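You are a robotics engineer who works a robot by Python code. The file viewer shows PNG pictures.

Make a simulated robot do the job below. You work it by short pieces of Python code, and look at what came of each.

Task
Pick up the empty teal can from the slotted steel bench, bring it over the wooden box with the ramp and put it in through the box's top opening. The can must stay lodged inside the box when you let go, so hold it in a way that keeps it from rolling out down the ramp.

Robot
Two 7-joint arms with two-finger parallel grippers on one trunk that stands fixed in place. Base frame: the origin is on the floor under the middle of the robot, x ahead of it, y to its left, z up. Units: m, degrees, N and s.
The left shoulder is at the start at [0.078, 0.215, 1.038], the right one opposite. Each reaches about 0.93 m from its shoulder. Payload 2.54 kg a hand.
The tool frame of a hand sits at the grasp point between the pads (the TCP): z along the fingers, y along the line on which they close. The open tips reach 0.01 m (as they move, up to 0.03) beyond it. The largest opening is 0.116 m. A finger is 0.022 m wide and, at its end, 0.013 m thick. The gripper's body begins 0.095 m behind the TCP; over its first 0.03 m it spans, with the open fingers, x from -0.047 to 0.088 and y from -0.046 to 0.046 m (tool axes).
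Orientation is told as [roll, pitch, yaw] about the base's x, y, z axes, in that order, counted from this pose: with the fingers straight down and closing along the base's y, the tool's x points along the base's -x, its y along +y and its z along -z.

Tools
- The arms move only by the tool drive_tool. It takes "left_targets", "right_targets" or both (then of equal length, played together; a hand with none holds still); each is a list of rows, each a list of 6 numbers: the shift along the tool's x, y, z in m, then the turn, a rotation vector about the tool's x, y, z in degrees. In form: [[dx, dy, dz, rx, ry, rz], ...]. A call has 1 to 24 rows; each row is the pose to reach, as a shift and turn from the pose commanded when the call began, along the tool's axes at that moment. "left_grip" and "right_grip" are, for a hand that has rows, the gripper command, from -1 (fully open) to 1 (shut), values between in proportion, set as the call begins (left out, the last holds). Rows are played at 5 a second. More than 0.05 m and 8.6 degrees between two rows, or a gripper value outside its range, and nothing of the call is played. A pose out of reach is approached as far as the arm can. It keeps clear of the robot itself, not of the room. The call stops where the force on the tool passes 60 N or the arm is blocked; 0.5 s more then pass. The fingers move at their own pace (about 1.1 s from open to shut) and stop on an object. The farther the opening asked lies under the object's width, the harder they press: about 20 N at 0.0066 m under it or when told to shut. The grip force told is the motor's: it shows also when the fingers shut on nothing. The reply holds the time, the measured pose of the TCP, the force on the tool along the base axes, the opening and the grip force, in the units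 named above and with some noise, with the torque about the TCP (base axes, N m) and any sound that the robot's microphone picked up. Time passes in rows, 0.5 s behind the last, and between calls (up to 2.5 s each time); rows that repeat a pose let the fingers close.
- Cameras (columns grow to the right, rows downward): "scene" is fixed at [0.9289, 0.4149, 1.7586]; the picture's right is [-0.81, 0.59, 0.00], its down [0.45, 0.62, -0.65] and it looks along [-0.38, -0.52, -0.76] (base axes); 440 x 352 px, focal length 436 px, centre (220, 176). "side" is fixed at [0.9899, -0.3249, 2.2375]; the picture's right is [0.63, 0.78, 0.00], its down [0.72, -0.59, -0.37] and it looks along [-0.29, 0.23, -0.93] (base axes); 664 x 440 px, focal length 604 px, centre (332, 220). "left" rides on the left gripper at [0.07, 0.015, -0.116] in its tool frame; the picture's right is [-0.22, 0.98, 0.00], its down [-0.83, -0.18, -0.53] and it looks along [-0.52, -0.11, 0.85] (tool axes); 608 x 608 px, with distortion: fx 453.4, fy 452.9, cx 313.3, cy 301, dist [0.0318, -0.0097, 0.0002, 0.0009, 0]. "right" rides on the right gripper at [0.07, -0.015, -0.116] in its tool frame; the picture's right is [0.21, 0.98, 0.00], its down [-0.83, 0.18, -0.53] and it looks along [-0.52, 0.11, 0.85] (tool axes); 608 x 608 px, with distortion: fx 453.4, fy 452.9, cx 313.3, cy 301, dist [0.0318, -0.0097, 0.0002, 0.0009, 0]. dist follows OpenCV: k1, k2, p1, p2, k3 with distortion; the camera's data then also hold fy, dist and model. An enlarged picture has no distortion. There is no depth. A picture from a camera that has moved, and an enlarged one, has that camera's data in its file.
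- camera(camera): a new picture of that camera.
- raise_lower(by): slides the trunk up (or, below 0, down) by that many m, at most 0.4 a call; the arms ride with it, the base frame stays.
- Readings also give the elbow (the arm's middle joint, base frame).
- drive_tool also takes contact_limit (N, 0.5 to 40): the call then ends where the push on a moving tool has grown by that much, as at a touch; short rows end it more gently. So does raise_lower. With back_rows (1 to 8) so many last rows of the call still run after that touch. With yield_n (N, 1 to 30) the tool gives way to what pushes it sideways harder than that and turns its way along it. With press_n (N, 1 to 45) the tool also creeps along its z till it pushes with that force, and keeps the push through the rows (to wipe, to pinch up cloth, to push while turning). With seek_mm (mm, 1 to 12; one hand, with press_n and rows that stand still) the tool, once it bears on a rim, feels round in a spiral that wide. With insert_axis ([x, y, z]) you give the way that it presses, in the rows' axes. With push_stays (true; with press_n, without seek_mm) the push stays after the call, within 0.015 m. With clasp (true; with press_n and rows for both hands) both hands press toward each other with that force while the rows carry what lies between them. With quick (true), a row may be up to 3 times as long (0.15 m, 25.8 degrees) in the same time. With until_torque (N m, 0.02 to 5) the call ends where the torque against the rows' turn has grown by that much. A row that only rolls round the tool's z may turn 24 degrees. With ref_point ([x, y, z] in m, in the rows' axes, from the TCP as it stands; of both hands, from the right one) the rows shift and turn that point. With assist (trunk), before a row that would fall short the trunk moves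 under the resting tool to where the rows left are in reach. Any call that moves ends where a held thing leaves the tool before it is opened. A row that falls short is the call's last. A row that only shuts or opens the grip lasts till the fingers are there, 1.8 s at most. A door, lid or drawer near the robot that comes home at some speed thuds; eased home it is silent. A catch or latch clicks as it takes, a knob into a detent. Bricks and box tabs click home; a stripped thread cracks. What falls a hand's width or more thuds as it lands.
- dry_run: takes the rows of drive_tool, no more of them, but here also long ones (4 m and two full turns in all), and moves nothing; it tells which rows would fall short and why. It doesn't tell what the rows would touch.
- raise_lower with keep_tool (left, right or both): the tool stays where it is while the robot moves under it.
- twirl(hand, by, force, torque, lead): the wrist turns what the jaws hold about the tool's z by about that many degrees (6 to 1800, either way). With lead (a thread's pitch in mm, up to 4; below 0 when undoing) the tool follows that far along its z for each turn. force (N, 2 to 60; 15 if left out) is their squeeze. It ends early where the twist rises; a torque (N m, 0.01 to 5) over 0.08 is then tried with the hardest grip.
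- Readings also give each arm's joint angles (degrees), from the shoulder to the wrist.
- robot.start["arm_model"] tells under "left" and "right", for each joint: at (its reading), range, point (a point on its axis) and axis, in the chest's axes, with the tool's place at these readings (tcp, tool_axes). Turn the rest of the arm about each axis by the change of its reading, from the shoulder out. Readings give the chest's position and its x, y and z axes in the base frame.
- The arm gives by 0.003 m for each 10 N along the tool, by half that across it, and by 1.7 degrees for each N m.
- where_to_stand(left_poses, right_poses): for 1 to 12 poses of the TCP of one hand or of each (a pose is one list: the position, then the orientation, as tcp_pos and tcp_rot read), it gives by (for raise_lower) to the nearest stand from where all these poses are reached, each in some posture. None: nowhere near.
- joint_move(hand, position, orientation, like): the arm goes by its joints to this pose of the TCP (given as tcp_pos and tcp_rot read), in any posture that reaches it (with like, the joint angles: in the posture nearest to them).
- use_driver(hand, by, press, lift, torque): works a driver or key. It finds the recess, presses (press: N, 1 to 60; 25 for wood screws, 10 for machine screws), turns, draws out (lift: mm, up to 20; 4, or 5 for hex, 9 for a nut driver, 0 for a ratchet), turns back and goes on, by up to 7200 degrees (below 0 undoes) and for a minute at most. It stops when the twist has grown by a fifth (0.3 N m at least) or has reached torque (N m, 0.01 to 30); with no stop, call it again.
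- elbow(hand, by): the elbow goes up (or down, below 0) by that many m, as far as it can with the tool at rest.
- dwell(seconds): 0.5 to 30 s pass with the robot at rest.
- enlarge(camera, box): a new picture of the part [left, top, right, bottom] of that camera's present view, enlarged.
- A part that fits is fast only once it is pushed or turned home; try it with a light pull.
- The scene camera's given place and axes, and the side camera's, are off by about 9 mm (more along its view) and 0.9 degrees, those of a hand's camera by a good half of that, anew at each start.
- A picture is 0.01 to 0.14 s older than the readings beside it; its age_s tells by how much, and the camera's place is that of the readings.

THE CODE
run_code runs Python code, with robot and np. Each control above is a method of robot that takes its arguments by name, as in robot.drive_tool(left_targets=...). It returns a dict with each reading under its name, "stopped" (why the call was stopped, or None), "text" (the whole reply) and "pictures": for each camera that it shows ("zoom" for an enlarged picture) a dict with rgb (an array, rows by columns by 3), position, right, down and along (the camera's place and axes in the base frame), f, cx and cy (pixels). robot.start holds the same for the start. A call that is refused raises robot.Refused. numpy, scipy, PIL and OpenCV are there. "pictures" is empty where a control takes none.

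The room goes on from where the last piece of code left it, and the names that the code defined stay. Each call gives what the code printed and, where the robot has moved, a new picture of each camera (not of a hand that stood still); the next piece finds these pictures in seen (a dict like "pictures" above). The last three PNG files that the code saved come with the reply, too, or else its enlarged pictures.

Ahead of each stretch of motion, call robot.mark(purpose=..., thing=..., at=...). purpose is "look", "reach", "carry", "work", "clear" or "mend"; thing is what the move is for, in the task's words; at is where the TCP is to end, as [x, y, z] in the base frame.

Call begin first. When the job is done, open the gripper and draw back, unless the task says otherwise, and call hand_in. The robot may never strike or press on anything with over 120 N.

Request:
begin()

```text
The code runs in /workdir/runs/start0.
time: 0.0
left_tcp_pos: [0.5308, 0.1625, 1.2678]
left_tcp_rot: [-0.1, -0.1, 0.2]
left_contact_force: [-0.1, -0.3, 0.4]
left_ft_torque: [-0.02, -0.01, -0.02]
left_width: 0.116
left_gripper_force: 0.1
left_joint angles: [153.0, 10.1, -140.1, 46.3, 152.9, -115.2, 21.8]
left_elbow: [0.2462, 0.2653, 1.3387]
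right_tcp_pos: [0.3066, -0.128, 1.2655]
right_tcp_rot: [0.1, 0.1, 0.1]
right_contact_force: [0.1, 0.2, -0.7]
right_ft_torque: [0.01, -0.01, 0.0]
right_width: 0.1163
right_gripper_force: 0.1
right_joint angles: [169.0, 31.3, -112.4, 88.2, -24.2, 115.2, -121.3]
right_elbow: [0.1443, -0.3802, 1.3398]
trunk travel left (down, up): [-0.275, 0.014]
chest position: [0.0482, -0.001, 1.0379]
chest axes: [[1.0, 0.0, 0.0], [0.0, 1.0, 0.0], [0.0, 0.0, 1.0]]
at 0 s; pictures: scene, right, left, side
```

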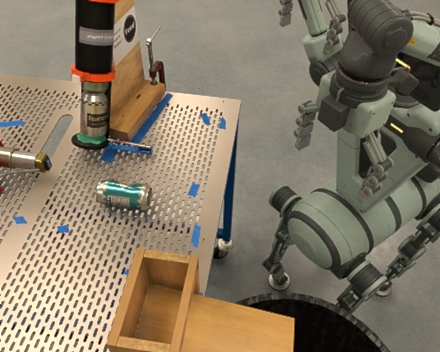

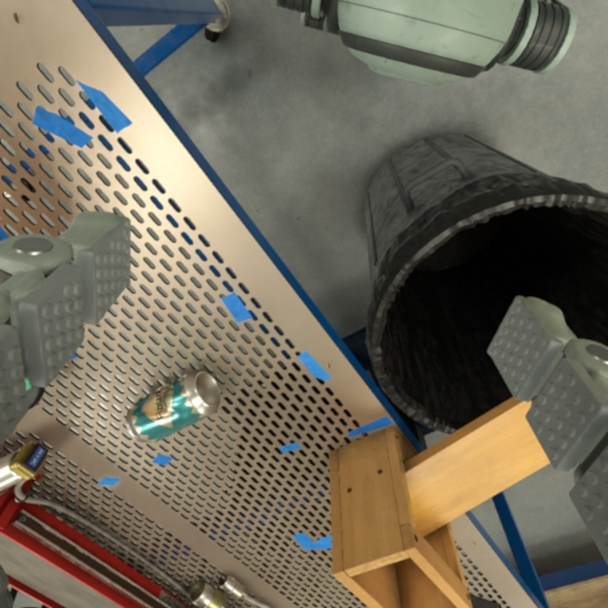

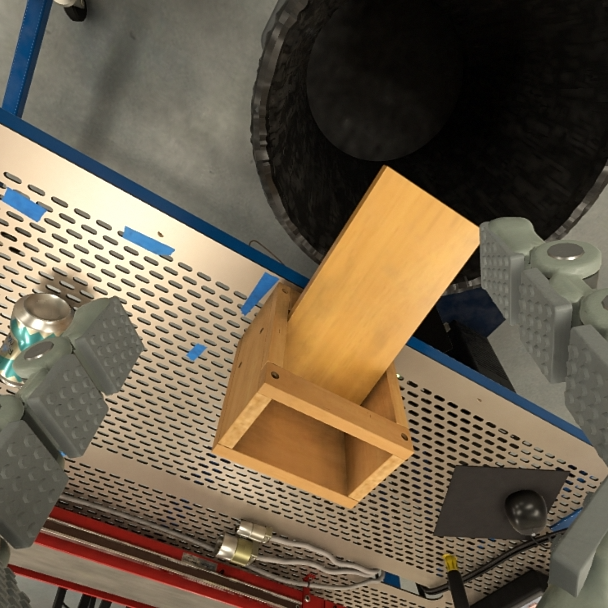

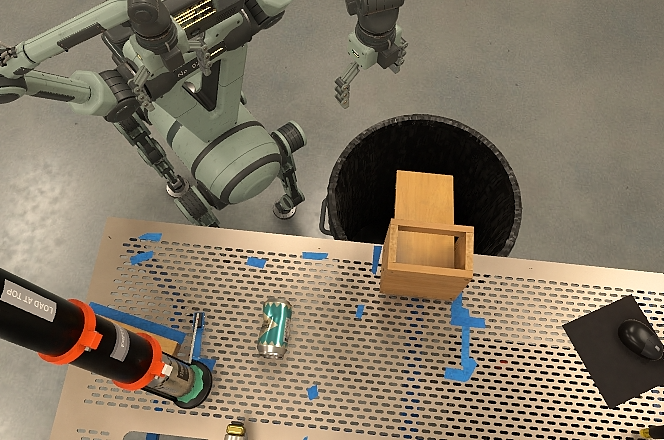

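```python
import numpy as np
from PIL import Image
print(robot.start.keys())
for k,v in robot.start['pictures'].items():
    print(k,{a:b for a,b in v.items() if a!='rgb'})
Z={}
def zoom(cam,box,name):
    r=robot.enlarge(camera=cam,box=box)
    p=r['pictures']['zoom']; Z[name]=p
    Image.fromarray(p['rgb']).save(name+'.png')
    print(name,p['rgb'].shape,{a:b for a,b in p.items() if a!='rgb'})
    return p
zoom('side',[360,160,500,310],'side_box')
zoom('scene',[90,230,230,352],'scene_box')
zoom('left',[190,250,450,520],'left_box')
print(robot.start['arm_model'])
```

```text
dict_keys(['stopped', 'text', 'time', 'left_tcp_pos', 'left_tcp_rot', 'left_contact_force', 'left_ft_torque', 'left_width', 'left_gripper_force', 'left_joint angles', 'left_elbow', 'right_tcp_pos', 'right_tcp_rot', 'right_contact_force', 'right_ft_torque', 'right_width', 'right_gripper_force', 'right_joint angles', 'right_elbow', 'trunk travel left (down, up)', 'chest position', 'chest axes', 'pictures', 'arm_model'])
scene {'position': array([0.9289, 0.4149, 1.7586]), 'right': array([-0.8081,  0.589 ,  0.    ]), 'down': array([ 0.4486,  0.6154, -0.6481]), 'along': array([-0.3818, -0.5238, -0.7615]), 'f': 435.8, 'cx': 220.0, 'cy': 176.0, 'age_s': 0.017}
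right {'position': array([ 0.2373, -0.1446,  1.3816]), 'right': array([-0.2139,  0.9769,  0.001 ]), 'down': array([0.8259, 0.1803, 0.5342]), 'along': array([ 0.5216,  0.1151, -0.8454]), 'f': 453.4, 'cx': 313.3, 'cy': 301.0, 'fy': 452.9, 'dist': array([ 0.0318, -0.0097,  0.0002,  0.0009,  0.    ]), 'model': 'radial', 'age_s': 0.025}
left {'position': array([0.4611, 0.1767, 1.3823]), 'right': array([2.142e-01, 9.767e-01, 3.000e-04]), 'down': array([ 0.8244, -0.181 ,  0.5363]), 'along': array([ 0.5239, -0.1146, -0.844 ]), 'f': 453.4, 'cx': 313.3, 'cy': 301.0, 'fy': 452.9, 'dist': array([ 0.0318, -0.0097,  0.0002,  0.0009,  0.    ]), 'model': 'radial', 'age_s': 0.028}
side {'position': array([ 0.9899, -0.3249,  2.2375]), 'right': array([0.6301, 0.7765, 0.    ]), 'down': array([ 0.721 , -0.5851, -0.3713]), 'along': array([-0.2883,  0.234 , -0.9285]), 'f': 604.4, 'cx': 332.0, 'cy': 220.0, 'age_s': 0.045}
side_box (440, 664, 3) {'position': array([ 0.9899, -0.3249,  2.2375]), 'right': array([0.6301, 0.7765, 0.    ]), 'down': array([ 0.721 , -0.5851, -0.3713]), 'along': array([-0.2883,  0.234 , -0.9285]), 'f': 1773.0, 'cx': 44.5, 'cy': 176.0, 'age_s': 0.045}
scene_box (352, 440, 3) {'position': array([0.9289, 0.4149, 1.7586]), 'right': array([-0.8081,  0.589 ,  0.    ]), 'down': array([ 0.4486,  0.6154, -0.6481]), 'along': array([-0.3818, -0.5238, -0.7615]), 'f': 1257.3, 'cx': 393.1, 'cy': -155.8, 'age_s': 0.017}
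left_box (608, 608, 3) {'position': array([0.4611, 0.1767, 1.3823]), 'right': array([2.142e-01, 9.767e-01, 3.000e-04]), 'down': array([ 0.8244, -0.181 ,  0.5363]), 'along': array([ 0.5239, -0.1146, -0.844 ]), 'f': 1026.2, 'cx': 289.1, 'cy': 115.3, 'age_s': 0.028}
{'left': {'at': [152.96, 10.14, -140.06, 46.25, 152.9, -115.17, 21.8], 'range': [[-66.0, 170.0], [-23.0, 147.0], [-147.0, 147.0], [2.0, 144.0], [-164.0, 164.0], [-115.0, 115.0], [-172.0, 172.0]], 'point': [[0.03, 0.1506, 0.0], [0.03, 0.215, 0.0], [0.077, 0.2335, 0.0921], [0.2013, 0.264, 0.3019], [0.289, 0.2388, 0.3645], [0.4832, 0.1614, 0.4632], [0.4833, 0.1614, 0.4082]], 'axis': [[0.0, -1.0, 0.0], [-0.8907, 0.0, 0.4546], [-0.4475, -0.1761, -0.8768], [0.5104, 0.7547, -0.4121], [-0.8399, 0.3348, -0.4272], [-0.3704, -0.9289, 0.0002], [-0.0018, 0.001, 1.0]], 'slides': [False, False, False, False, False, False, False], 'tcp': [0.4836, 0.1612, 0.2282], 'tool_axes': [[-1.0, -0.0011, -0.0018], [-0.0011, 1.0, -0.001], [0.0018, -0.001, -1.0]]}, 'right': {'at': [169.02, 31.29, -112.41, 88.17, -24.16, 115.16, -121.33], 'range': [[-66.0, 170.0], [-23.0, 147.0], [-147.0, 147.0], [2.0, 144.0], [-164.0, 164.0], [-115.0, 115.0], [-172.0, 172.0]], 'point': [[0.03, -0.1506, 0.0], [0.03, -0.215, 0.0], [0.0471, -0.2695, 0.0881], [0.0963, -0.381, 0.3016], [0.1504, -0.3078, 0.3644], [0.2592, -0.129, 0.4627], [0.2592, -0.129, 0.4077]], 'axis': [[0.0, -1.0, 0.0], [0.9817, 0.0, -0.1904], [0.1627, -0.5194, 0.8389], [-0.8699, 0.3257, 0.3704], [0.4706, 0.773, 0.4254], [-0.8542, 0.52, 0.0], [0.0001, 0.0002, -1.0]], 'slides': [False, False, False, False, False, False, False], 'tcp': [0.2592, -0.129, 0.2277], 'tool_axes': [[-1.0, -0.0001, -0.0001], [-0.0001, 1.0, 0.0002], [0.0001, 0.0002, -1.0]]}}
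at 0 s; pictures: side_box.png, scene_box.png, left_box.png
```

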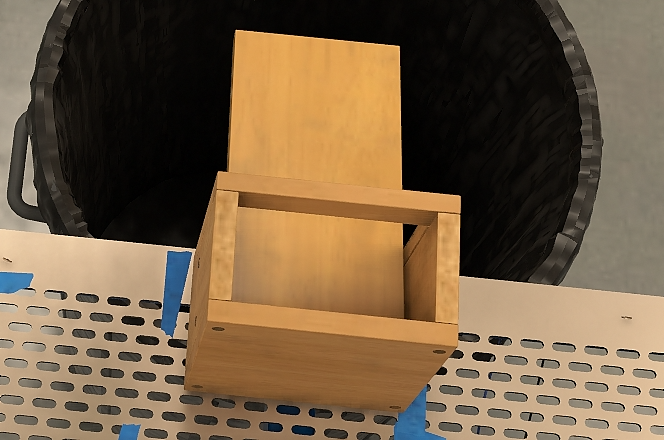

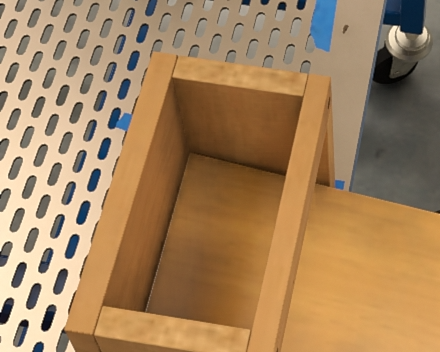

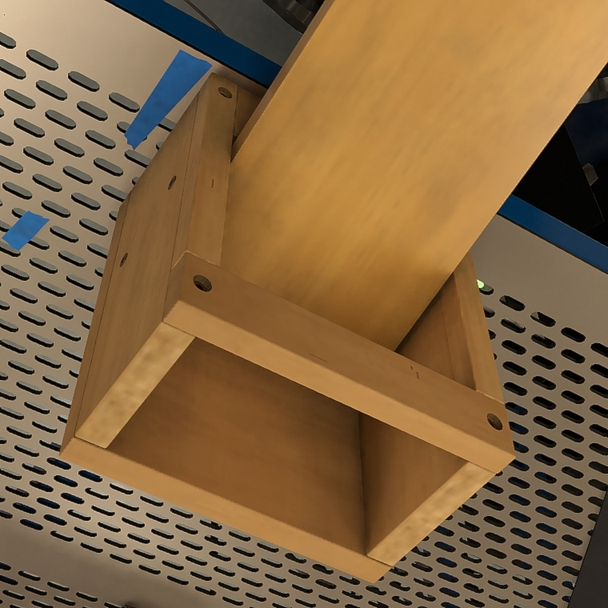

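```python
zoom('right',[300,390,560,608],'right_box')
zoom('right',[110,345,240,465],'right_can')
zoom('side',[230,290,320,370],'side_can')
```

```text
right_box (608, 608, 3) {'position': array([ 0.2373, -0.1446,  1.3816]), 'right': array([-0.2139,  0.9769,  0.001 ]), 'down': array([0.8259, 0.1803, 0.5342]), 'along': array([ 0.5216,  0.1151, -0.8454]), 'f': 1071.4, 'cx': 31.4, 'cy': -126.0, 'age_s': 0.025}
right_can (608, 608, 3) {'position': array([ 0.2373, -0.1446,  1.3816]), 'right': array([-0.2139,  0.9769,  0.001 ]), 'down': array([0.8259, 0.1803, 0.5342]), 'along': array([ 0.5216,  0.1151, -0.8454]), 'f': 2132.0, 'cx': 951.1, 'cy': -183.2, 'age_s': 0.025}
side_can (440, 664, 3) {'position': array([ 0.9899, -0.3249,  2.2375]), 'right': array([0.6301, 0.7765, 0.    ]), 'down': array([ 0.721 , -0.5851, -0.3713]), 'along': array([-0.2883,  0.234 , -0.9285]), 'f': 3324.4, 'cx': 645.5, 'cy': -385.0, 'age_s': 0.045}
at 0 s; pictures: right_box.png, right_can.png, side_can.png
```

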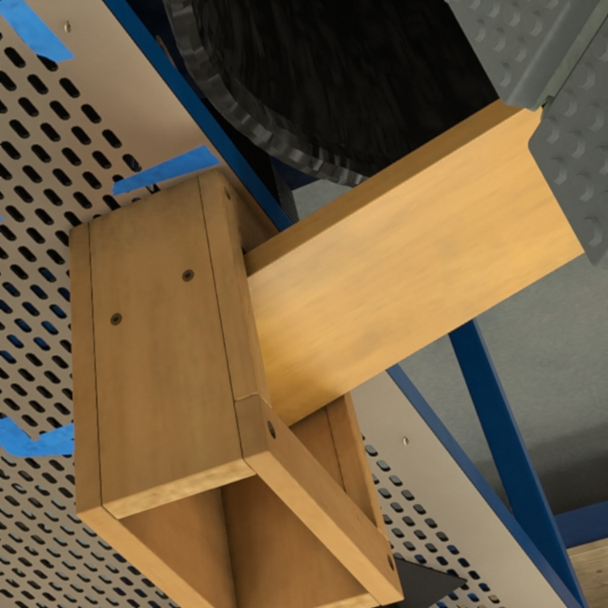

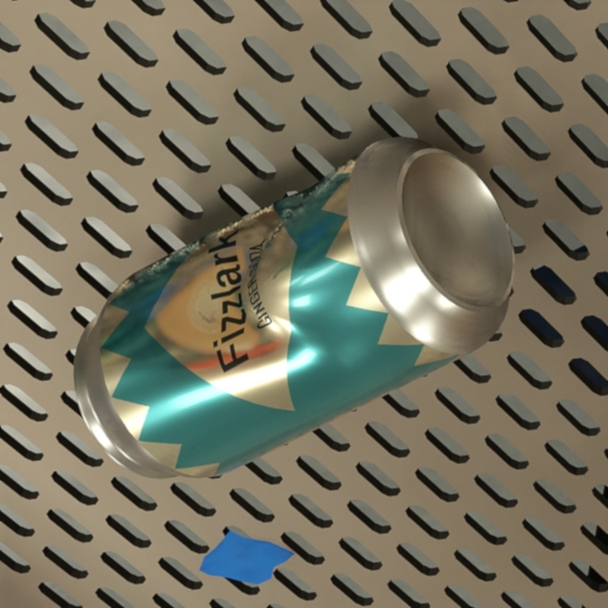

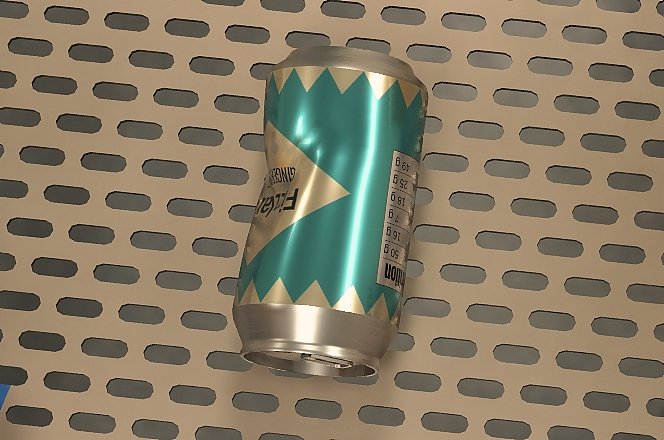

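```python
zoom('scene',[85,165,165,225],'scene_can')
zoom('scene',[90,210,310,352],'scene_box2')
zoom('left',[200,140,520,520],'left_box2')
```

```text
scene_can (352, 440, 3) {'position': array([0.9289, 0.4149, 1.7586]), 'right': array([-0.8081,  0.589 ,  0.    ]), 'down': array([ 0.4486,  0.6154, -0.6481]), 'along': array([-0.3818, -0.5238, -0.7615]), 'f': 2396.7, 'cx': 742.5, 'cy': 71.5, 'age_s': 0.017}
scene_box2 (352, 440, 3) {'position': array([0.9289, 0.4149, 1.7586]), 'right': array([-0.8081,  0.589 ,  0.    ]), 'down': array([ 0.4486,  0.6154, -0.6481]), 'along': array([-0.3818, -0.5238, -0.7615]), 'f': 871.5, 'cx': 260.0, 'cy': 0.0, 'age_s': 0.017}
left_box2 (608, 608, 3) {'position': array([0.4611, 0.1767, 1.3823]), 'right': array([2.142e-01, 9.767e-01, 3.000e-04]), 'down': array([ 0.8244, -0.181 ,  0.5363]), 'along': array([ 0.5239, -0.1146, -0.844 ]), 'f': 729.1, 'cx': 229.9, 'cy': 258.1, 'age_s': 0.028}
at 0 s; pictures: scene_can.png, scene_box2.png, left_box2.png
```

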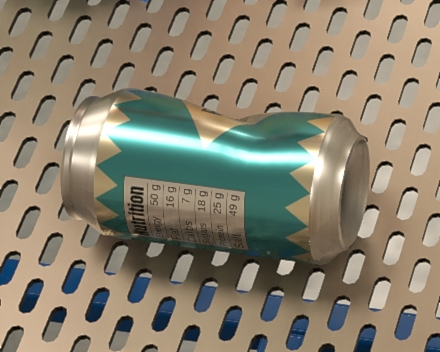

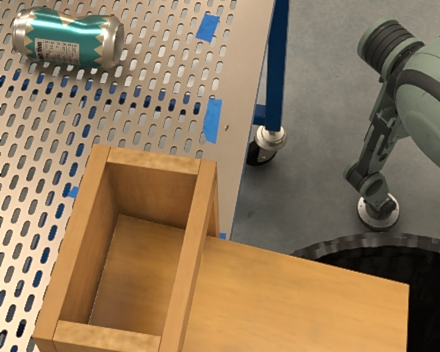

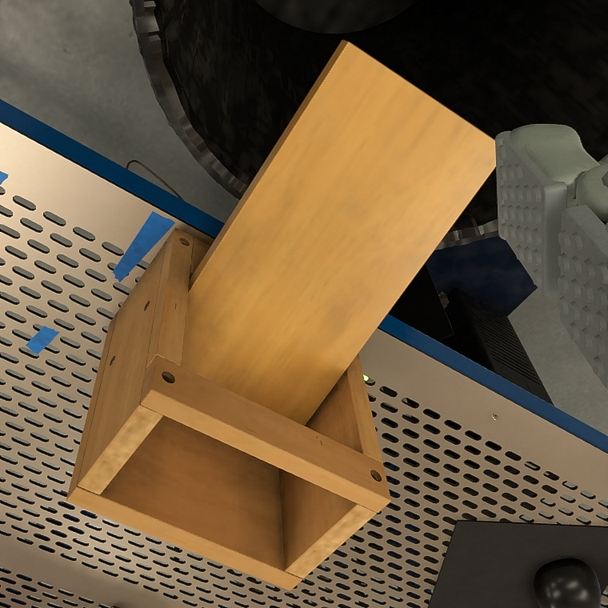

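```python
def ray(p,uv):
    d=p['along']+p['right']*(uv[0]-p['cx'])/p['f']+p['down']*(uv[1]-p['cy'])/p.get('fy',p['f'])
    return np.array(p['position']),d/np.linalg.norm(d)
def tri(obs):
    A=np.zeros((3,3));b=np.zeros(3);rs=[]
    for n,uv in obs.items():
        o,d=ray(Z[n],uv);M=np.eye(3)-np.outer(d,d);A+=M;b+=M@o;rs.append((o,d))
    X=np.linalg.solve(A,b)
    return X,[round(1000*np.linalg.norm(np.cross(X-o,d)),1) for o,d in rs]
pts={
'FLo':{'side_box':(218,172),'scene_box':(330,77),'left_box':(180,301),'right_box':(268,452)},
'FRo':{'side_box':(461,196),'left_box':(515,458),'right_box':(403,599)},
'BLo':{'side_box':(207,320),'scene_box':(153,53),'left_box':(60,457),'right_box':(77,513)},
'BRo':{'side_box':(458,345),'scene_box':(67,331),'left_box':(375,583)},
'FLi':{'side_box':(239,192),'scene_box':(304,96),'left_box':(196,336),'right_box':(256,474)},
'FRi':{'side_box':(438,212),'scene_box':(250,329),'left_box':(468,462),'right_box':(368,592)},
'BLi':{'side_box':(231,301),'scene_box':(173,77),'left_box':(106,447),'right_box':(119,519)},
'BRi':{'side_box':(435,322),'scene_box':(102,307),'left_box':(367,556)},
'RampL':{'side_box':(235,30),'scene_box2':(409,284),'left_box2':(346,40)},
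'RampR':{'side_box':(399,46),'right_box':(584,252)},
'screw1':{'left_box':(172,182),'right_box':(188,275),'side_box':(198,263)},
'screw2':{'left_box':(124,260),'right_box':(116,319),'side_box':(196,321)},
'BLbot':{'left_box':(119,207),'right_box':(70,230),'side_box':(184,389)},
}
np.set_printoptions(precision=4,suppress=True)
for k,o in pts.items(): print(k,*tri(o))
print('can',tri({'side_can':(330,205),'scene_can':(215,178),'right_can':(290,312)}))
```

```text
FLo [0.7189 0.0738 1.0845] [np.float64(17.3), np.float64(12.5), np.float64(3.1), np.float64(7.9)]
FRo [0.8269 0.1886 1.0946] [np.float64(10.3), np.float64(5.4), np.float64(5.6)]
BLo [ 0.7971 -0.0034  1.0837] [np.float64(18.2), np.float64(12.9), np.float64(3.8), np.float64(7.5)]
BRo [0.9176 0.1155 1.0787] [np.float64(17.1), np.float64(13.2), np.float64(5.7)]
FLi [0.7391 0.075  1.0842] [np.float64(16.8), np.float64(12.3), np.float64(2.8), np.float64(7.7)]
FRi [0.8377 0.1733 1.0851] [np.float64(17.5), np.float64(14.3), np.float64(0.9), np.float64(8.3)]
BLi [0.7961 0.0185 1.0839] [np.float64(17.6), np.float64(12.4), np.float64(3.4), np.float64(8.2)]
BRi [0.8962 0.1149 1.0781] [np.float64(17.4), np.float64(13.3), np.float64(6.1)]
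RampL [0.5962 0.2175 0.921 ] [np.float64(17.8), np.float64(11.1), np.float64(8.0)]
RampR [0.6848 0.288  0.9633] [np.float64(1.8), np.float64(1.8)]
screw1 [0.7303 0.0508 0.9814] [np.float64(9.3), np.float64(5.7), np.float64(14.3)]
screw2 [0.7656 0.0171 0.9905] [np.float64(9.1), np.float64(5.4), np.float64(13.9)]
BLbot [ 0.7875 -0.004   0.913 ] [np.float64(9.5), np.float64(6.5), np.float64(15.4)]
can (array([ 0.7197, -0.2429,  0.9328]), [np.float64(19.9), np.float64(16.5), np.float64(7.9)])
at 0 s; pictures: none, as the robot has not moved
```

```python
zoom('side',[230,230,410,350],'side_t1')
zoom('left',[0,150,300,450],'left_t1')
zoom('right',[180,260,420,500],'right_t1')
```

```text
side_t1 (440, 664, 3) {'position': array([ 0.9899, -0.3249,  2.2375]), 'right': array([0.6301, 0.7765, 0.    ]), 'down': array([ 0.721 , -0.5851, -0.3713]), 'along': array([-0.2883,  0.234 , -0.9285]), 'f': 2216.3, 'cx': 376.0, 'cy': -36.7, 'age_s': 0.045}
left_t1 (608, 608, 3) {'position': array([0.4611, 0.1767, 1.3823]), 'right': array([0.2142, 0.9767, 0.0003]), 'down': array([ 0.8244, -0.181 ,  0.5363]), 'along': array([ 0.5239, -0.1146, -0.844 ]), 'f': 920.8, 'cx': 630.6, 'cy': 306.0, 'age_s': 0.028}
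right_t1 (608, 608, 3) {'position': array([ 0.2373, -0.1446,  1.3816]), 'right': array([-0.2139,  0.9769,  0.001 ]), 'down': array([0.8259, 0.1803, 0.5342]), 'along': array([ 0.5216,  0.1151, -0.8454]), 'f': 1151.5, 'cx': 337.7, 'cy': 104.5, 'age_s': 0.025}
at 0 s; pictures: side_t1.png, left_t1.png, right_t1.png
```

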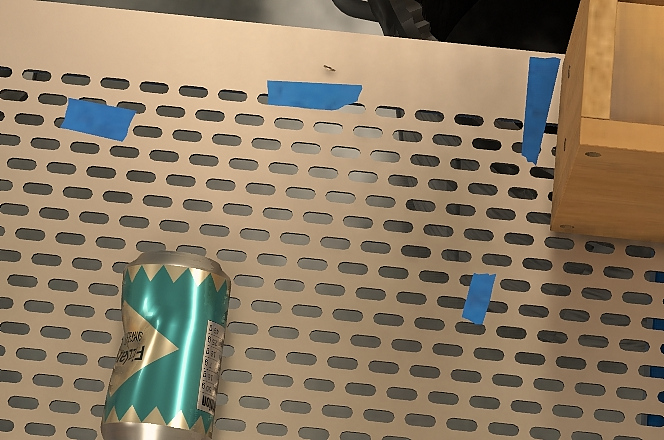

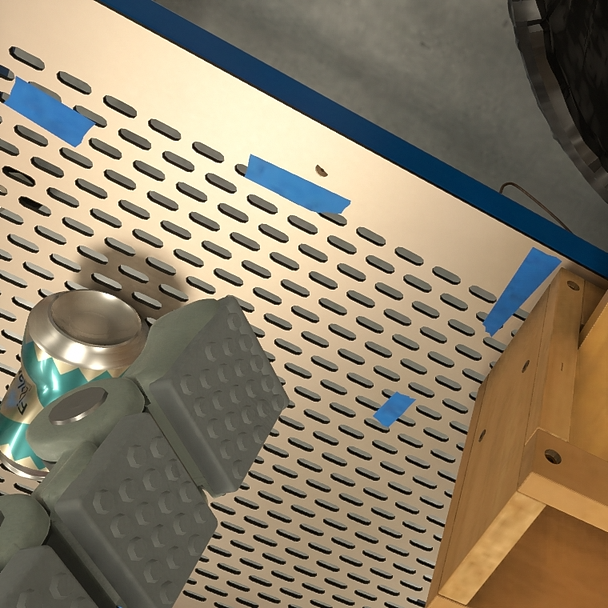

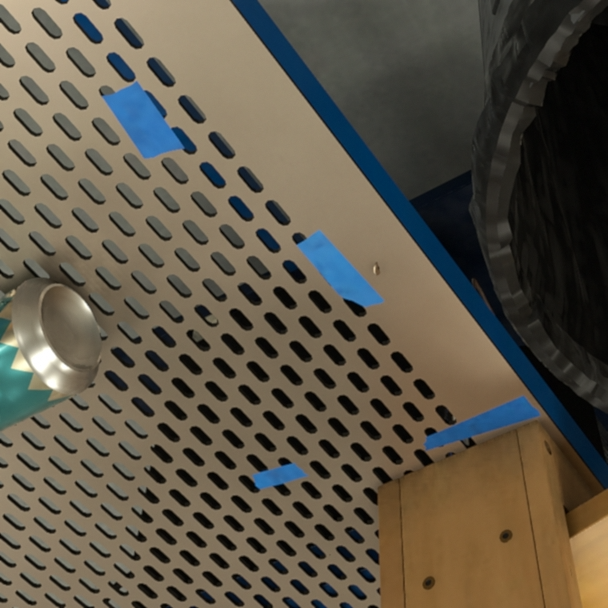

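```python
zoom('scene',[100,170,240,282],'scene_t1')
zoom('side',[310,20,430,120],'side_hand')
zoom('scene',[330,90,440,190],'scene_hand')
```

```text
scene_t1 (352, 440, 3) {'position': array([0.9289, 0.4149, 1.7586]), 'right': array([-0.8081,  0.589 ,  0.    ]), 'down': array([ 0.4486,  0.6154, -0.6481]), 'along': array([-0.3818, -0.5238, -0.7615]), 'f': 1369.5, 'cx': 377.1, 'cy': 18.9, 'age_s': 0.017}
side_hand (440, 664, 3) {'position': array([ 0.9899, -0.3249,  2.2375]), 'right': array([0.6301, 0.7765, 0.    ]), 'down': array([ 0.721 , -0.5851, -0.3713]), 'along': array([-0.2883,  0.234 , -0.9285]), 'f': 2659.6, 'cx': 164.8, 'cy': 880.0, 'age_s': 0.045}
scene_hand (352, 440, 3) {'position': array([0.9289, 0.4149, 1.7586]), 'right': array([-0.8081,  0.589 ,  0.    ]), 'down': array([ 0.4486,  0.6154, -0.6481]), 'along': array([-0.3818, -0.5238, -0.7615]), 'f': 1533.9, 'cx': -334.4, 'cy': 302.7, 'age_s': 0.017}
at 0 s; pictures: scene_t1.png, side_hand.png, scene_hand.png
```

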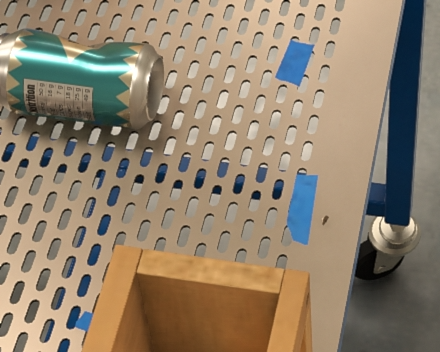

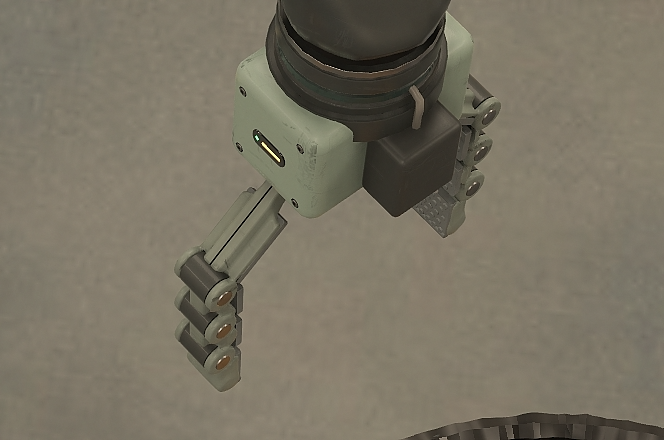

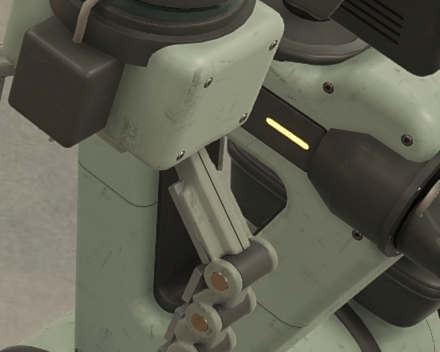

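```python
from scipy.optimize import least_squares
from scipy.spatial.transform import Rotation as Rot
tab={
't1a':{'side_t1':(69,98),'left_t1':(16,77),'right_t1':(137,82),'scene_t1':(314,44)},
't1b':{'side_t1':(136,110),'left_t1':(95,122),'right_t1':(184,147),'scene_t1':(301,85)},
't1c':{'side_t1':(123,141),'left_t1':(77,147),'right_t1':(145,158),'scene_t1':(276,78)},
't1d':{'side_t1':(61,127),'left_t1':(5,104),'right_t1':(104,97),'scene_t1':(291,41)},
't2a':{'side_t1':(268,81),'left_t1':(250,154),'right_t1':(319,231),'scene_t1':(318,175)},
't2b':{'side_t1':(362,85),'left_t1':(351,201),'right_t1':(383,302),'scene_t1':(307,245)},
't2d':{'side_t1':(268,104),'left_t1':(246,178),'right_t1':(298,245),'scene_t1':(297,174)},
't3a':{'side_t1':(530,57),'left_t1':(532,248),'right_t1':(525,396)},
't3b':{'side_t1':(560,58),'left_t1':(561,261),'right_t1':(540,415)},
't4a':{'side_t1':(474,274),'left_t1':(395,392),'right_t1':(294,463)},
't4b':{'side_t1':(496,275),'left_t1':(415,400),'right_t1':(305,476)},
't4c':{'side_t1':(483,324),'left_t1':(387,428),'right_t1':(260,490),'scene_t1':(75,327)},
't4d':{'side_t1':(462,317),'left_t1':(373,416),'right_t1':(252,476),'scene_t1':(82,311)},
'spot':{'side_t1':(329,68),'left_t1':(321,171),'right_t1':(376,268),'scene_t1':(325,220)},
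}
top={k:pts[k] for k in ['FLo','FRo','BLo','BRo','FLi','FRi','BLi','BRi']}
free={k:pts[k] for k in ['RampL','RampR','screw1','screw2','BLbot']}
cams=['side','scene','left','right']
def camof(n): return n.split('_')[0]
def corr(p,e):
    R=np.stack([p['right'],p['down'],p['along']],1)
    U,S,Vt=np.linalg.svd(R);R=U@Vt
    return p['position']+R@e[:3], R@Rot.from_rotvec(e[3:]).as_matrix()
def proj(p,e,X):
    o,R=corr(p,e);c=(np.atleast_2d(X)-o)@R
    x=c[:,0]/c[:,2];y=c[:,1]/c[:,2]
    if 'dist' in p and p['dist'] is not None:
        k1,k2,p1,p2,k3=p['dist'];r2=x*x+y*y;g=1+k1*r2+k2*r2*r2
        x,y=x*g+2*p1*x*y+p2*(r2+2*x*x),y*g+p1*(r2+2*y*y)+2*p2*x*y
    return np.stack([p['cx']+p['f']*x,p['cy']+p.get('fy',p['f'])*y],1)
def BA(verbose=True):
    allp={**tab,**top,**free};names=list(allp)
    X0=np.array([tri(allp[k])[0] for k in names])
    def res(v):
        E={c:v[6*i:6*i+6] for i,c in enumerate(cams)};zt,zb=v[24:26];X=v[26:].reshape(-1,3);r=[]
        for c in cams:
            s=1 if c in('side','scene') else .55
            r+=list(E[c]/(s*np.array([.005,.005,.008,.009,.009,.009])))
        for k,x in zip(names,X):
            for n,uv in allp[k].items():
                r+=list((proj(Z[n],E[camof(n)],x)[0]-uv)/1.2)
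            if k in tab:r.append((x[2]-zt)/.0002)
            if k in top:r.append((x[2]-zb)/.0005)
        return np.array(r)
    s=least_squares(res,np.r_[np.zeros(24),.9,1.08,X0.ravel()],x_scale=.01,loss='soft_l1',f_scale=2)
    v=s.x;C=np.linalg.inv(s.jac.T@s.jac);sd=np.sqrt(np.diag(C))
    E={c:v[6*i:6*i+6] for i,c in enumerate(cams)};P=dict(zip(names,v[26:].reshape(-1,3)))
    print('cost',s.cost,'n',len(s.fun),'zt,zb',v[24:26],sd[24:29])
    for c in cams:print(c,E[c][:3]*1000,np.degrees(E[c][3:]))
    if verbose:
        for k in names:print(k,P[k],{n:np.round(proj(Z[n],E[camof(n)],P[k])[0]-uv,1).tolist() for n,uv in allp[k].items()})
    return E,P,v[24],v[25]
E,P,zt,zb=BA()
```

```text
cost 47.27794471912385 n 236 zt,zb [0.896 1.08 ] [0.0047 0.0037 0.0028 0.0029 0.0047]
side [ 6.2631 -3.1434 -0.661 ] [-0.3572  0.5593 -0.1999]
scene [-4.9926 -1.4425 12.6839] [ 0.1948  0.855  -0.2833]
left [ 2.276  -1.0348 -6.5443] [ 0.4457 -0.3724 -0.0131]
right [-2.9988 -0.4643  2.2895] [ 0.5798 -0.3677 -0.2591]
t1a [ 0.5401 -0.1851  0.896 ] {'side_t1': [-0.3, 0.3], 'left_t1': [0.4, -0.4], 'right_t1': [-0.2, 0.2], 'scene_t1': [0.2, 0.3]}
t1b [ 0.5729 -0.1567  0.896 ] {'side_t1': [-0.5, -0.1], 'left_t1': [-0.4, -0.1], 'right_t1': [0.5, 0.3], 'scene_t1': [-0.6, 0.6]}
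t1c [ 0.5843 -0.1749  0.8959] {'side_t1': [0.1, -0.3], 'left_t1': [-1.1, -0.0], 'right_t1': [0.8, 0.8], 'scene_t1': [-0.5, -0.5]}
t1d [ 0.5525 -0.1998  0.8959] {'side_t1': [0.4, -0.1], 'left_t1': [0.1, -0.4], 'right_t1': [-0.2, 0.7], 'scene_t1': [0.2, -1.2]}
t2a [ 0.61   -0.0795  0.896 ] {'side_t1': [-0.4, -0.5], 'left_t1': [0.6, 0.5], 'right_t1': [-0.1, -0.4], 'scene_t1': [-0.2, -0.2]}
t2b [ 0.6504 -0.0345  0.896 ] {'side_t1': [0.2, 0.3], 'left_t1': [-0.1, 0.8], 'right_t1': [0.5, -0.6], 'scene_t1': [0.3, -0.5]}
t2d [ 0.6225 -0.0885  0.896 ] {'side_t1': [0.4, -0.4], 'left_t1': [-0.7, -0.7], 'right_t1': [-0.6, 0.7], 'scene_t1': [0.1, 0.8]}
t3a [0.7029 0.0618 0.896 ] {'side_t1': [0.5, -0.8], 'left_t1': [0.8, -0.4], 'right_t1': [-2.1, -0.2]}
t3b [0.7156 0.0761 0.896 ] {'side_t1': [0.3, -0.4], 'left_t1': [-0.0, 0.2], 'right_t1': [-0.4, -0.3]}
t4a [ 0.7888 -0.0578  0.896 ] {'side_t1': [-0.2, -0.3], 'left_t1': [0.6, 0.0], 'right_t1': [-0.6, 0.1]}
t4b [ 0.7982 -0.0479  0.896 ] {'side_t1': [-0.1, 0.5], 'left_t1': [-0.6, 0.4], 'right_t1': [1.2, -0.2]}
t4c [ 0.8166 -0.0738  0.896 ] {'side_t1': [-0.0, 0.5], 'left_t1': [0.7, -0.4], 'right_t1': [-0.5, -0.8], 'scene_t1': [0.1, 0.4]}
t4d [ 0.8055 -0.0807  0.896 ] {'side_t1': [0.6, 0.7], 'left_t1': [-0.7, 0.9], 'right_t1': [-0.4, -0.4], 'scene_t1': [2.5, 0.6]}
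spot [ 0.6282 -0.044   0.896 ] {'side_t1': [-0.1, 0.4], 'left_t1': [0.1, -0.1], 'right_t1': [0.2, 0.0], 'scene_t1': [0.1, -0.1]}
FLo [0.7201 0.0752 1.0801] {'side_box': [0.0, -0.3], 'scene_box': [-0.4, 0.0], 'left_box': [0.0, 0.1], 'right_box': [0.1, -0.4]}
FRo [0.841  0.1959 1.0803] {'side_box': [0.1, 0.1], 'left_box': [0.4, -0.2], 'right_box': [-0.5, -0.4]}
BLo [ 0.7977 -0.0024  1.0798] {'side_box': [0.2, 0.7], 'scene_box': [0.3, -0.5], 'left_box': [-0.0, -0.7], 'right_box': [0.1, 1.3]}
BRo [0.9177 0.119  1.0802] {'side_box': [0.2, -0.1], 'scene_box': [-0.6, -0.1], 'left_box': [0.0, -0.8]}
FLi [0.7402 0.0763 1.0799] {'side_box': [-0.9, -0.4], 'scene_box': [-1.0, -0.1], 'left_box': [0.1, 0.5], 'right_box': [1.0, -0.3]}
FRi [0.8395 0.1749 1.08  ] {'side_box': [-0.1, 0.3], 'scene_box': [0.2, 0.1], 'left_box': [-0.2, -0.3], 'right_box': [0.1, 0.5]}
BLi [0.7966 0.0196 1.0799] {'side_box': [-0.5, -0.9], 'scene_box': [-0.1, 0.1], 'left_box': [0.4, 0.8], 'right_box': [-0.4, -0.4]}
BRi [0.8966 0.1186 1.08  ] {'side_box': [1.1, 0.0], 'scene_box': [0.2, -0.3], 'left_box': [-0.5, -0.2]}
RampL [0.5968 0.2215 0.9238] {'side_box': [-0.8, -0.3], 'scene_box2': [-0.4, 0.4], 'left_box2': [0.3, 0.2]}
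RampR [0.7025 0.3044 0.9342] {'side_box': [-1.2, 11.7], 'right_box': [2.5, 0.2]}
screw1 [0.7399 0.0539 0.9659] {'left_box': [-0.2, 0.1], 'right_box': [-0.4, -0.3], 'side_box': [0.8, -0.6]}
screw2 [0.7753 0.0191 0.9763] {'left_box': [-0.0, -0.0], 'right_box': [0.1, 0.0], 'side_box': [-0.0, 0.1]}
BLbot [ 0.7972 -0.0024  0.8968] {'left_box': [0.3, 0.2], 'right_box': [-0.8, -0.2], 'side_box': [0.2, -0.6]}
at 0 s; pictures: none, as the robot has not moved
```

```python
def cray(n,uv):
    p=Z[n];o,R=corr(p,E[camof(n)])
    d=R@np.array([(uv[0]-p['cx'])/p['f'],(uv[1]-p['cy'])/p.get('fy',p['f']),1]);return o,d/np.linalg.norm(d)
def hit(n,uv,p0,nrm):
    o,d=cray(n,uv);return o+d*((p0-o)@nrm)/(d@nrm)
def ctri(obs):
    A=np.zeros((3,3));b=np.zeros(3);rs=[]
    for n,uv in obs.items():
        o,d=cray(n,uv);M=np.eye(3)-np.outer(d,d);A+=M;b+=M@o;rs.append((o,d))
    X=np.linalg.solve(A,b)
    return X,[round(float(1000*np.linalg.norm(np.cross(X-o,d))),1) for o,d in rs]
BC=np.mean([P[k] for k in['FLi','FRi','BLi','BRi']],0)
bd=P['BLo']+P['BRo']-P['FLo']-P['FRo'];bd[2]=0;bd/=np.linalg.norm(bd);bw=np.cross([0,0,1],bd)
Bx=lambda X:np.array([(X-BC)@bd,(X-BC)@bw,X[2]])
print(BC,bd,bw)
for k in list(top)+list(free):print(k,Bx(P[k]))
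print('ramp back-left',Bx(hit('scene_box',(189,154),P['BLi'],bw)),Bx(hit('scene_box',(189,154),P['BLi'],bd)))
print('ramp back edge',Bx(hit('scene_box',(146,312),P['BLi'],bd)))
print('ramp left',Bx(hit('scene_box',(285,175),P['BLi'],bw)),Bx(hit('scene_box',(439,212),P['BLi'],bw)))
print('crossbar low',Bx(hit('left_box',(186,251),P['FLo'],bd)),Bx(hit('left_box',(505,400),P['FLo'],bd)))
print('can bottom',ctri({'right_can':(455,229),'left_t1':(92,320),'scene_can':(356,193)}))
zoom('side',[240,295,310,365],'side_can2')
zoom('left',[0,280,120,400],'left_can')
zoom('scene',[90,168,160,224],'scene_can2')
```

```text
[0.8182 0.0973 1.08  ] [ 0.7069 -0.7073  0.    ] [ 0.7073  0.7069 -0.    ]
FLo [-0.0537 -0.0851  1.0801]
FRo [-0.0536  0.0858  1.0803]
BLo [ 0.056  -0.0851  1.0798]
BRo [0.055  0.0857 1.0802]
FLi [-0.0403 -0.0701  1.0799]
FRi [-0.0398  0.0698  1.08  ]
BLi [ 0.0397 -0.0702  1.0799]
BRi [0.0404 0.0705 1.08  ]
RampL [-0.2443 -0.0688  0.9238]
RampR [-0.2283  0.0646  0.9342]
screw1 [-0.0247 -0.0861  0.9659]
screw2 [ 0.025  -0.0856  0.9763]
BLbot [ 0.0557 -0.0854  0.8968]
ramp back-left [ 0.0409 -0.0702  0.9794] [ 0.0397 -0.0677  0.9847]
ramp back edge [0.0397 0.0366 0.9817]
ramp left [-0.0236 -0.0702  0.9693] [-0.1279 -0.0702  0.9478]
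crossbar low [-0.0537 -0.0856  1.0493] [-0.0537  0.0874  1.046 ]
can bottom (array([ 0.6762, -0.1981,  0.9289]), [0.4, 1.4, 1.3])
side_can2 (440, 664, 3) {'position': array([ 0.9899, -0.3249,  2.2375]), 'right': array([0.6301, 0.7765, 0.    ]), 'down': array([ 0.721 , -0.5851, -0.3713]), 'along': array([-0.2883,  0.234 , -0.9285]), 'f': 3799.4, 'cx': 690.3, 'cy': -471.4, 'age_s': 0.045}
left_can (608, 608, 3) {'position': array([0.4611, 0.1767, 1.3823]), 'right': array([0.2142, 0.9767, 0.0003]), 'down': array([ 0.8244, -0.181 ,  0.5363]), 'along': array([ 0.5239, -0.1146, -0.844 ]), 'f': 2308.6, 'cx': 1581.3, 'cy': 106.5, 'age_s': 0.028}
scene_can2 (352, 440, 3) {'position': array([0.9289, 0.4149, 1.7586]), 'right': array([-0.8081,  0.589 ,  0.    ]), 'down': array([ 0.4486,  0.6154, -0.6481]), 'along': array([-0.3818, -0.5238, -0.7615]), 'f': 2739.1, 'cx': 817.1, 'cy': 50.3, 'age_s': 0.017}
at 0 s; pictures: side_can2.png, left_can.png, scene_can2.png
```

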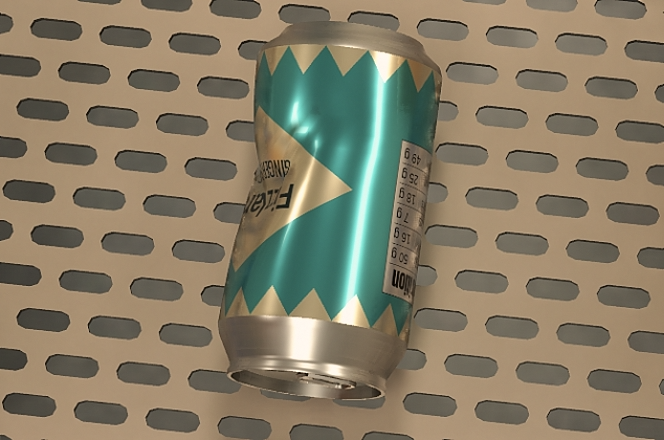

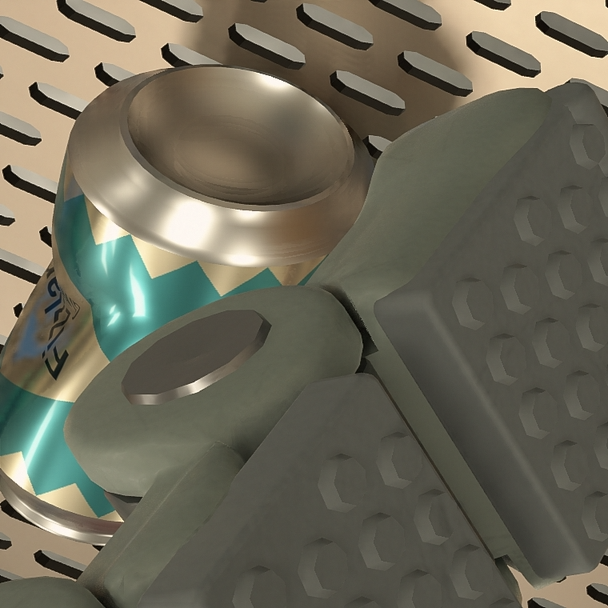

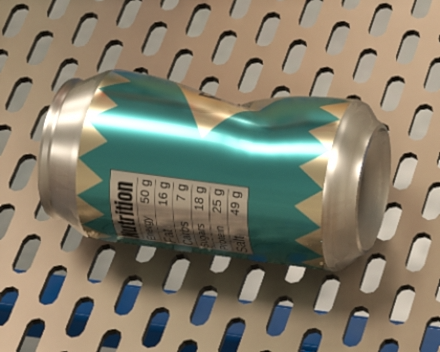

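```python
import cv2
cb=ctri({'right_can':(455,229),'left_t1':(92,320),'scene_can':(356,193)})[0]
ct=hit('side_can2',(308,386),np.array([0,0,.929]),np.array([0,0,1.]))
L=np.linalg.norm(ct-cb);u=(ct-cb)/L
print(cb,ct,L,u,np.degrees(np.arctan2(u[1],u[0])))
def rings(cb,u,L):
    a=np.cross(u,[0.01,0.3,1]);a/=np.linalg.norm(a);b=np.cross(u,a);t=np.linspace(0,2*np.pi,60)[:,None]
    return [cb+u*s+r*(np.cos(t)*a+np.sin(t)*b) for s,r in[(0,.024),(.01,.033),(L-.018,.033),(L,.027)]]
def overlay(p,e,curves,name):
    im=np.ascontiguousarray(p['rgb']).copy()
    for c in curves: cv2.polylines(im,[np.round(proj(p,e,c)*16).astype(np.int32)],False,(255,0,0),1,cv2.LINE_AA,4)
    Image.fromarray(im).save(name+'.png')
for n in['side_can2','scene_can2','right_can']:overlay(Z[n],E[camof(n)],rings(cb,u,L),'ov_'+n)
R0=np.diag([-1.,1,-1])
def rpy2R(r):return Rot.from_euler('xyz',r,degrees=True).as_matrix()@R0
def R2rpy(R):return Rot.from_matrix(R@R0.T).as_euler('xyz',degrees=True)
AM=robot.start['arm_model']['left'];chest=np.array(robot.start['chest position'])
def fk(q,ch=None,allp=False):
    ch=chest if ch is None else ch
    R=np.eye(3);t=np.zeros(3);ps=[]
    for i in range(7):
        p=np.array(AM['point'][i]);a=np.array(AM['axis'][i]);a=a/np.linalg.norm(a)
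        ps.append(R@p+t+ch)
        Ri=Rot.from_rotvec(a*np.radians(q[i]-AM['at'][i])).as_matrix()
        t=t+R@(p-Ri@p);R=R@Ri
    out=(R@np.array(AM['tcp'])+t+ch,R@np.array(AM['tool_axes']).T)
    return out+(np.array(ps),) if allp else out
lo,hi=np.array(AM['range']).T
def ik(p,R,q0,ch=None):
    q0=np.clip(q0,lo+.1,hi-.1)
    def r(q):
        pp,RR=fk(q,ch);return np.r_[(pp-p)*1000,np.degrees(Rot.from_matrix(RR@R.T).as_rotvec())*3,(q-q0)*.02]
    s=least_squares(r,q0,bounds=(lo,hi));return s.x,np.linalg.norm(s.fun[:6])
print(fk(robot.start['left_joint angles']))
for tilt in (40,45,50):
    Rg=rpy2R([0,-tilt,np.degrees(np.arctan2(u[1],u[0]))]);pg=cb+u*.02
    print(tilt,Rg[:,2],ik(pg,Rg,np.array(AM['at'])))
```

```text
[ 0.6762 -0.1981  0.9289] [ 0.7625 -0.2821  0.929 ] 0.12044589152292742 [ 0.7163 -0.6978  0.0008] -44.251261625555436
(array([0.5315, 0.1601, 1.2661]), array([[-1.    , -0.001 ,  0.0012],
       [-0.001 ,  1.    ,  0.0006],
       [-0.0012,  0.0006, -1.    ]]))
40 [ 0.4604 -0.4485 -0.766 ] (array([ 123.1192,   -9.7491, -132.2202,   65.5736,  133.7787,  -29.9727,
         14.0753]), np.float64(0.022237524285635635))
45 [ 0.5065 -0.4934 -0.7071] (array([ 125.4153,   -9.5156, -135.6451,   70.8214,  132.1843,  -20.5861,
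         18.2554]), np.float64(0.02796237588194741))
50 [ 0.5487 -0.5346 -0.6428] (array([ 128.8508,  -11.7268, -141.8674,   75.2946,  136.994 ,   -9.6104,
         18.7743]), np.float64(0.034680489647657506))
at 0 s; pictures: ov_side_can2.png, ov_scene_can2.png, ov_right_can.png
```

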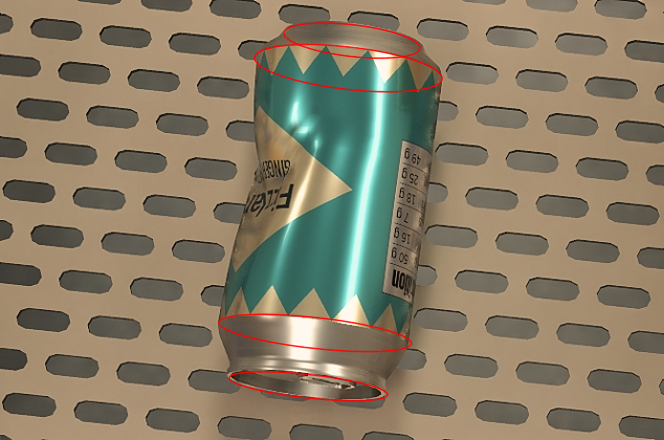

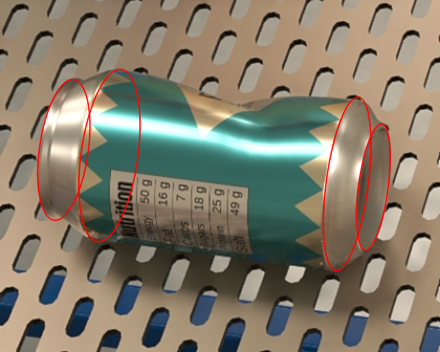

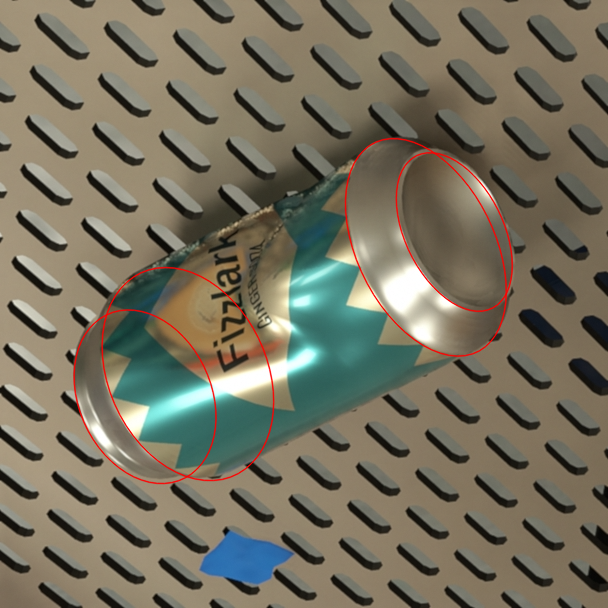

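```python
L=.121
u=np.array([u[0],u[1],0]);u/=np.linalg.norm(u)
yawc=np.degrees(np.arctan2(u[1],u[0]))
cmd=[np.array([.5314,.1615,1.2663]),np.array(AM['tool_axes']).T]
cmd[1]=Rot.from_matrix(cmd[1]).as_matrix()
def rows(poses,c=None):
    p0,Rc=cmd if c is None else c
    return [np.r_[Rc.T@(p-p0),np.degrees(Rot.from_matrix(Rc.T@R).as_rotvec())].tolist() for p,R in poses]
Rz=lambda a:Rot.from_euler('z',a,degrees=True).as_matrix()
def ori(yaw,tilt,roll):return rpy2R([0,-tilt,yaw])@Rz(roll)
T=43;OFF=.006;GS=.021
Rg=ori(yawc,T,0);G=cb+u*GS;pg=G-OFF*Rg[:,2]
for sgn in(1,-1):
  for hd in(-45,-35):
    poses=[(pg-.11*Rg[:,2],Rg),(pg,Rg)]
    Gtop=np.r_[BC[:2],1.20]-bd*.004
    for f in np.linspace(0,1,9)[1:]:
        g=(1-f)**3*G+3*f*(1-f)**2*(G+[0,0,.2])+3*f*f*(1-f)*(Gtop-bw*.2+[0,0,.02])+f**3*Gtop
        R=ori(yawc+(hd-yawc)*f,T+(92-2*T)*f,sgn*179.5*f);poses.append((g-OFF*R[:,2],R))
    R=ori(hd,95-T,sgn*179.5);poses.append((np.r_[BC[:2],1.078]-bd*.004-OFF*R[:,2],R))
    print('----',sgn,hd)
    q=np.array(AM['at'])
    for p,R in poses:
        q,e=ik(p,R,q)
    print(q,e)
    print(robot.dry_run(left_targets=rows(poses))['text'])
```

```text
---- 1 -45
[ 104.5607   33.3502  -85.154    70.9462   89.9825  -51.1029 -172.    ] 40.41759438762044
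left hand would fall short: row 9, 10, 11 (row 9: joint 4 at its end (1 is at the shoulder); short by 0.046 m and 238.0 degrees; another posture of the arm reaches the last pose; with assist the robot looks for a place from which the rows are in reach)
---- 1 -35
[ 104.639    31.2947  -83.9998   67.1752   89.9759  -54.4619 -172.    ] 13.188512531280093
left hand would fall short: row 9, 10, 11 (row 9: joint 4 at its end (1 is at the shoulder); short by 0.048 m and 247.0 degrees; another posture of the arm reaches the last pose; with assist the robot looks for a place from which the rows are in reach)
---- -1 -45
[ 125.5105   21.9942 -133.703    54.3758  162.0394  -44.0913  140.5797] 0.018378330926069022
every row is in reach
---- -1 -35
[ 131.9963   19.071  -143.0821   62.2149  161.7557  -34.0095  153.3462] 0.012812577606741768
every row is in reach
at 0 s; pictures: scene, side
```

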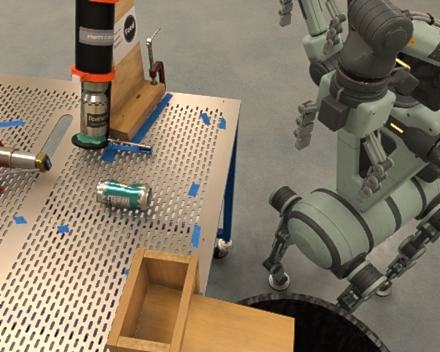

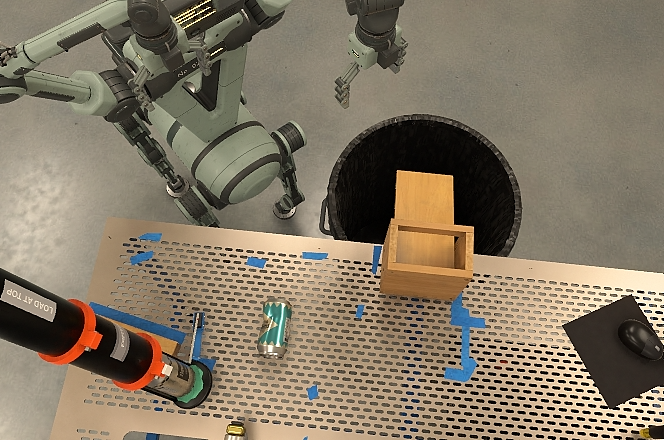

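```python
from scipy.spatial.transform import Slerp
def bez(a,b,c,d,f):return (1-f)**3*a+3*f*(1-f)**2*b+3*f*f*(1-f)*c+f**3*d
def ease(n,k=1.):
    t=np.arange(1,n+1)/n;return k*(3*t*t-2*t**3)+(1-k)*t
def slerp(Ra,Rb,f):return Slerp([0,1],Rot.from_matrix([Ra,Rb]))(min(max(f,0),1)).as_matrix()
def grid(x,y,z):return np.array([[a,b,c] for a in np.linspace(*x,4) for b in np.linspace(*y,5) for c in np.linspace(*z,5)])
HAND=np.vstack([grid((-.016,.016),(-.088,.088),(-.09,.012)),grid((-.085,.095),(-.05,.05),(-.17,-.095)),grid((-.05,.05),(-.05,.05),(-.29,-.17))])
def boxdist(X):
    b=np.stack([(X-BC)@bd,(X-BC)@bw,X[:,2]],1)
    d=np.maximum(np.stack([abs(b[:,0])-.056,abs(b[:,1])-.086,b[:,2]-zb],1),0);return np.linalg.norm(d,axis=1).min()
def steps(poses):
    ps=[tuple(cmd)]+poses
    return max(np.linalg.norm(a[0]-b[0]) for a,b in zip(ps,ps[1:])),max(np.degrees(Rot.from_matrix(a[1].T@b[1]).magnitude()) for a,b in zip(ps,ps[1:]))
def go(poses,**kw):
    r=robot.drive_tool(left_targets=rows(poses),**kw)
    if r['stopped'] is None: cmd[:]=[poses[-1][0].copy(),poses[-1][1].copy()]
    else: cmd[:]=[np.array(r['left_tcp_pos']),rpy2R(r['left_tcp_rot'])]
    print(r['text']);return r
pre=pg-.085*Rg[:,2]
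poses=[(bez(cmd[0],cmd[0]+[.015,-.10,-.04],pre-.11*Rg[:,2],pre,f),slerp(cmd[1],Rg,f)) for f in ease(16,.8)]
cl=min(boxdist(HAND@R.T+p) for p,R in poses)
d=robot.dry_run(left_targets=rows(poses))['text']
print(steps(poses),cl,d,pre,R2rpy(Rg))
if cl>.04 and 'every row' in d:
    robot.mark(purpose='reach',thing='empty teal can',at=pg.tolist())
    r=go(poses,left_grip=-1)
```

```text
(np.float64(0.044312516853505984), np.float64(5.304737348397168)) 0.10123008640709703 every row is in reach [ 0.6468 -0.1694  0.9955] [  0.     -43.     -44.2513]
time: 3.6
left_tcp_pos: [0.6469, -0.17, 0.9956]
left_tcp_rot: [0.2, -43.0, -44.7]
left_contact_force: [0.3, 0.0, -0.3]
left_ft_torque: [-0.02, 0.0, 0.0]
left_width: 0.116
left_gripper_force: 0.1
left_joint angles: [126.7, 5.3, -118.2, 82.4, 109.8, -35.9, 30.5]
left_elbow: [0.3654, 0.2305, 1.2366]
right_tcp_pos: [0.3066, -0.128, 1.2655]
right_tcp_rot: [0.1, 0.1, 0.1]
right_contact_force: [-0.6, 0.1, -0.1]
right_ft_torque: [0.02, 0.02, 0.01]
right_width: 0.1163
right_gripper_force: 0.0
right_joint angles: [169.0, 31.2, -112.4, 88.1, -24.2, 115.2, -121.4]
right_elbow: [0.145, -0.3798, 1.3367]
left joints allow a turn about the tool's z of: [200.0, -170.0]
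trunk travel left (down, up): [-0.275, 0.014]
chest position: [0.0482, -0.001, 1.0374]
chest axes: [[1.0, 0.0, 0.0], [0.0, 1.0, 0.0], [0.0, 0.0, 1.0]]
at 4 s; pictures: scene, left, side
```

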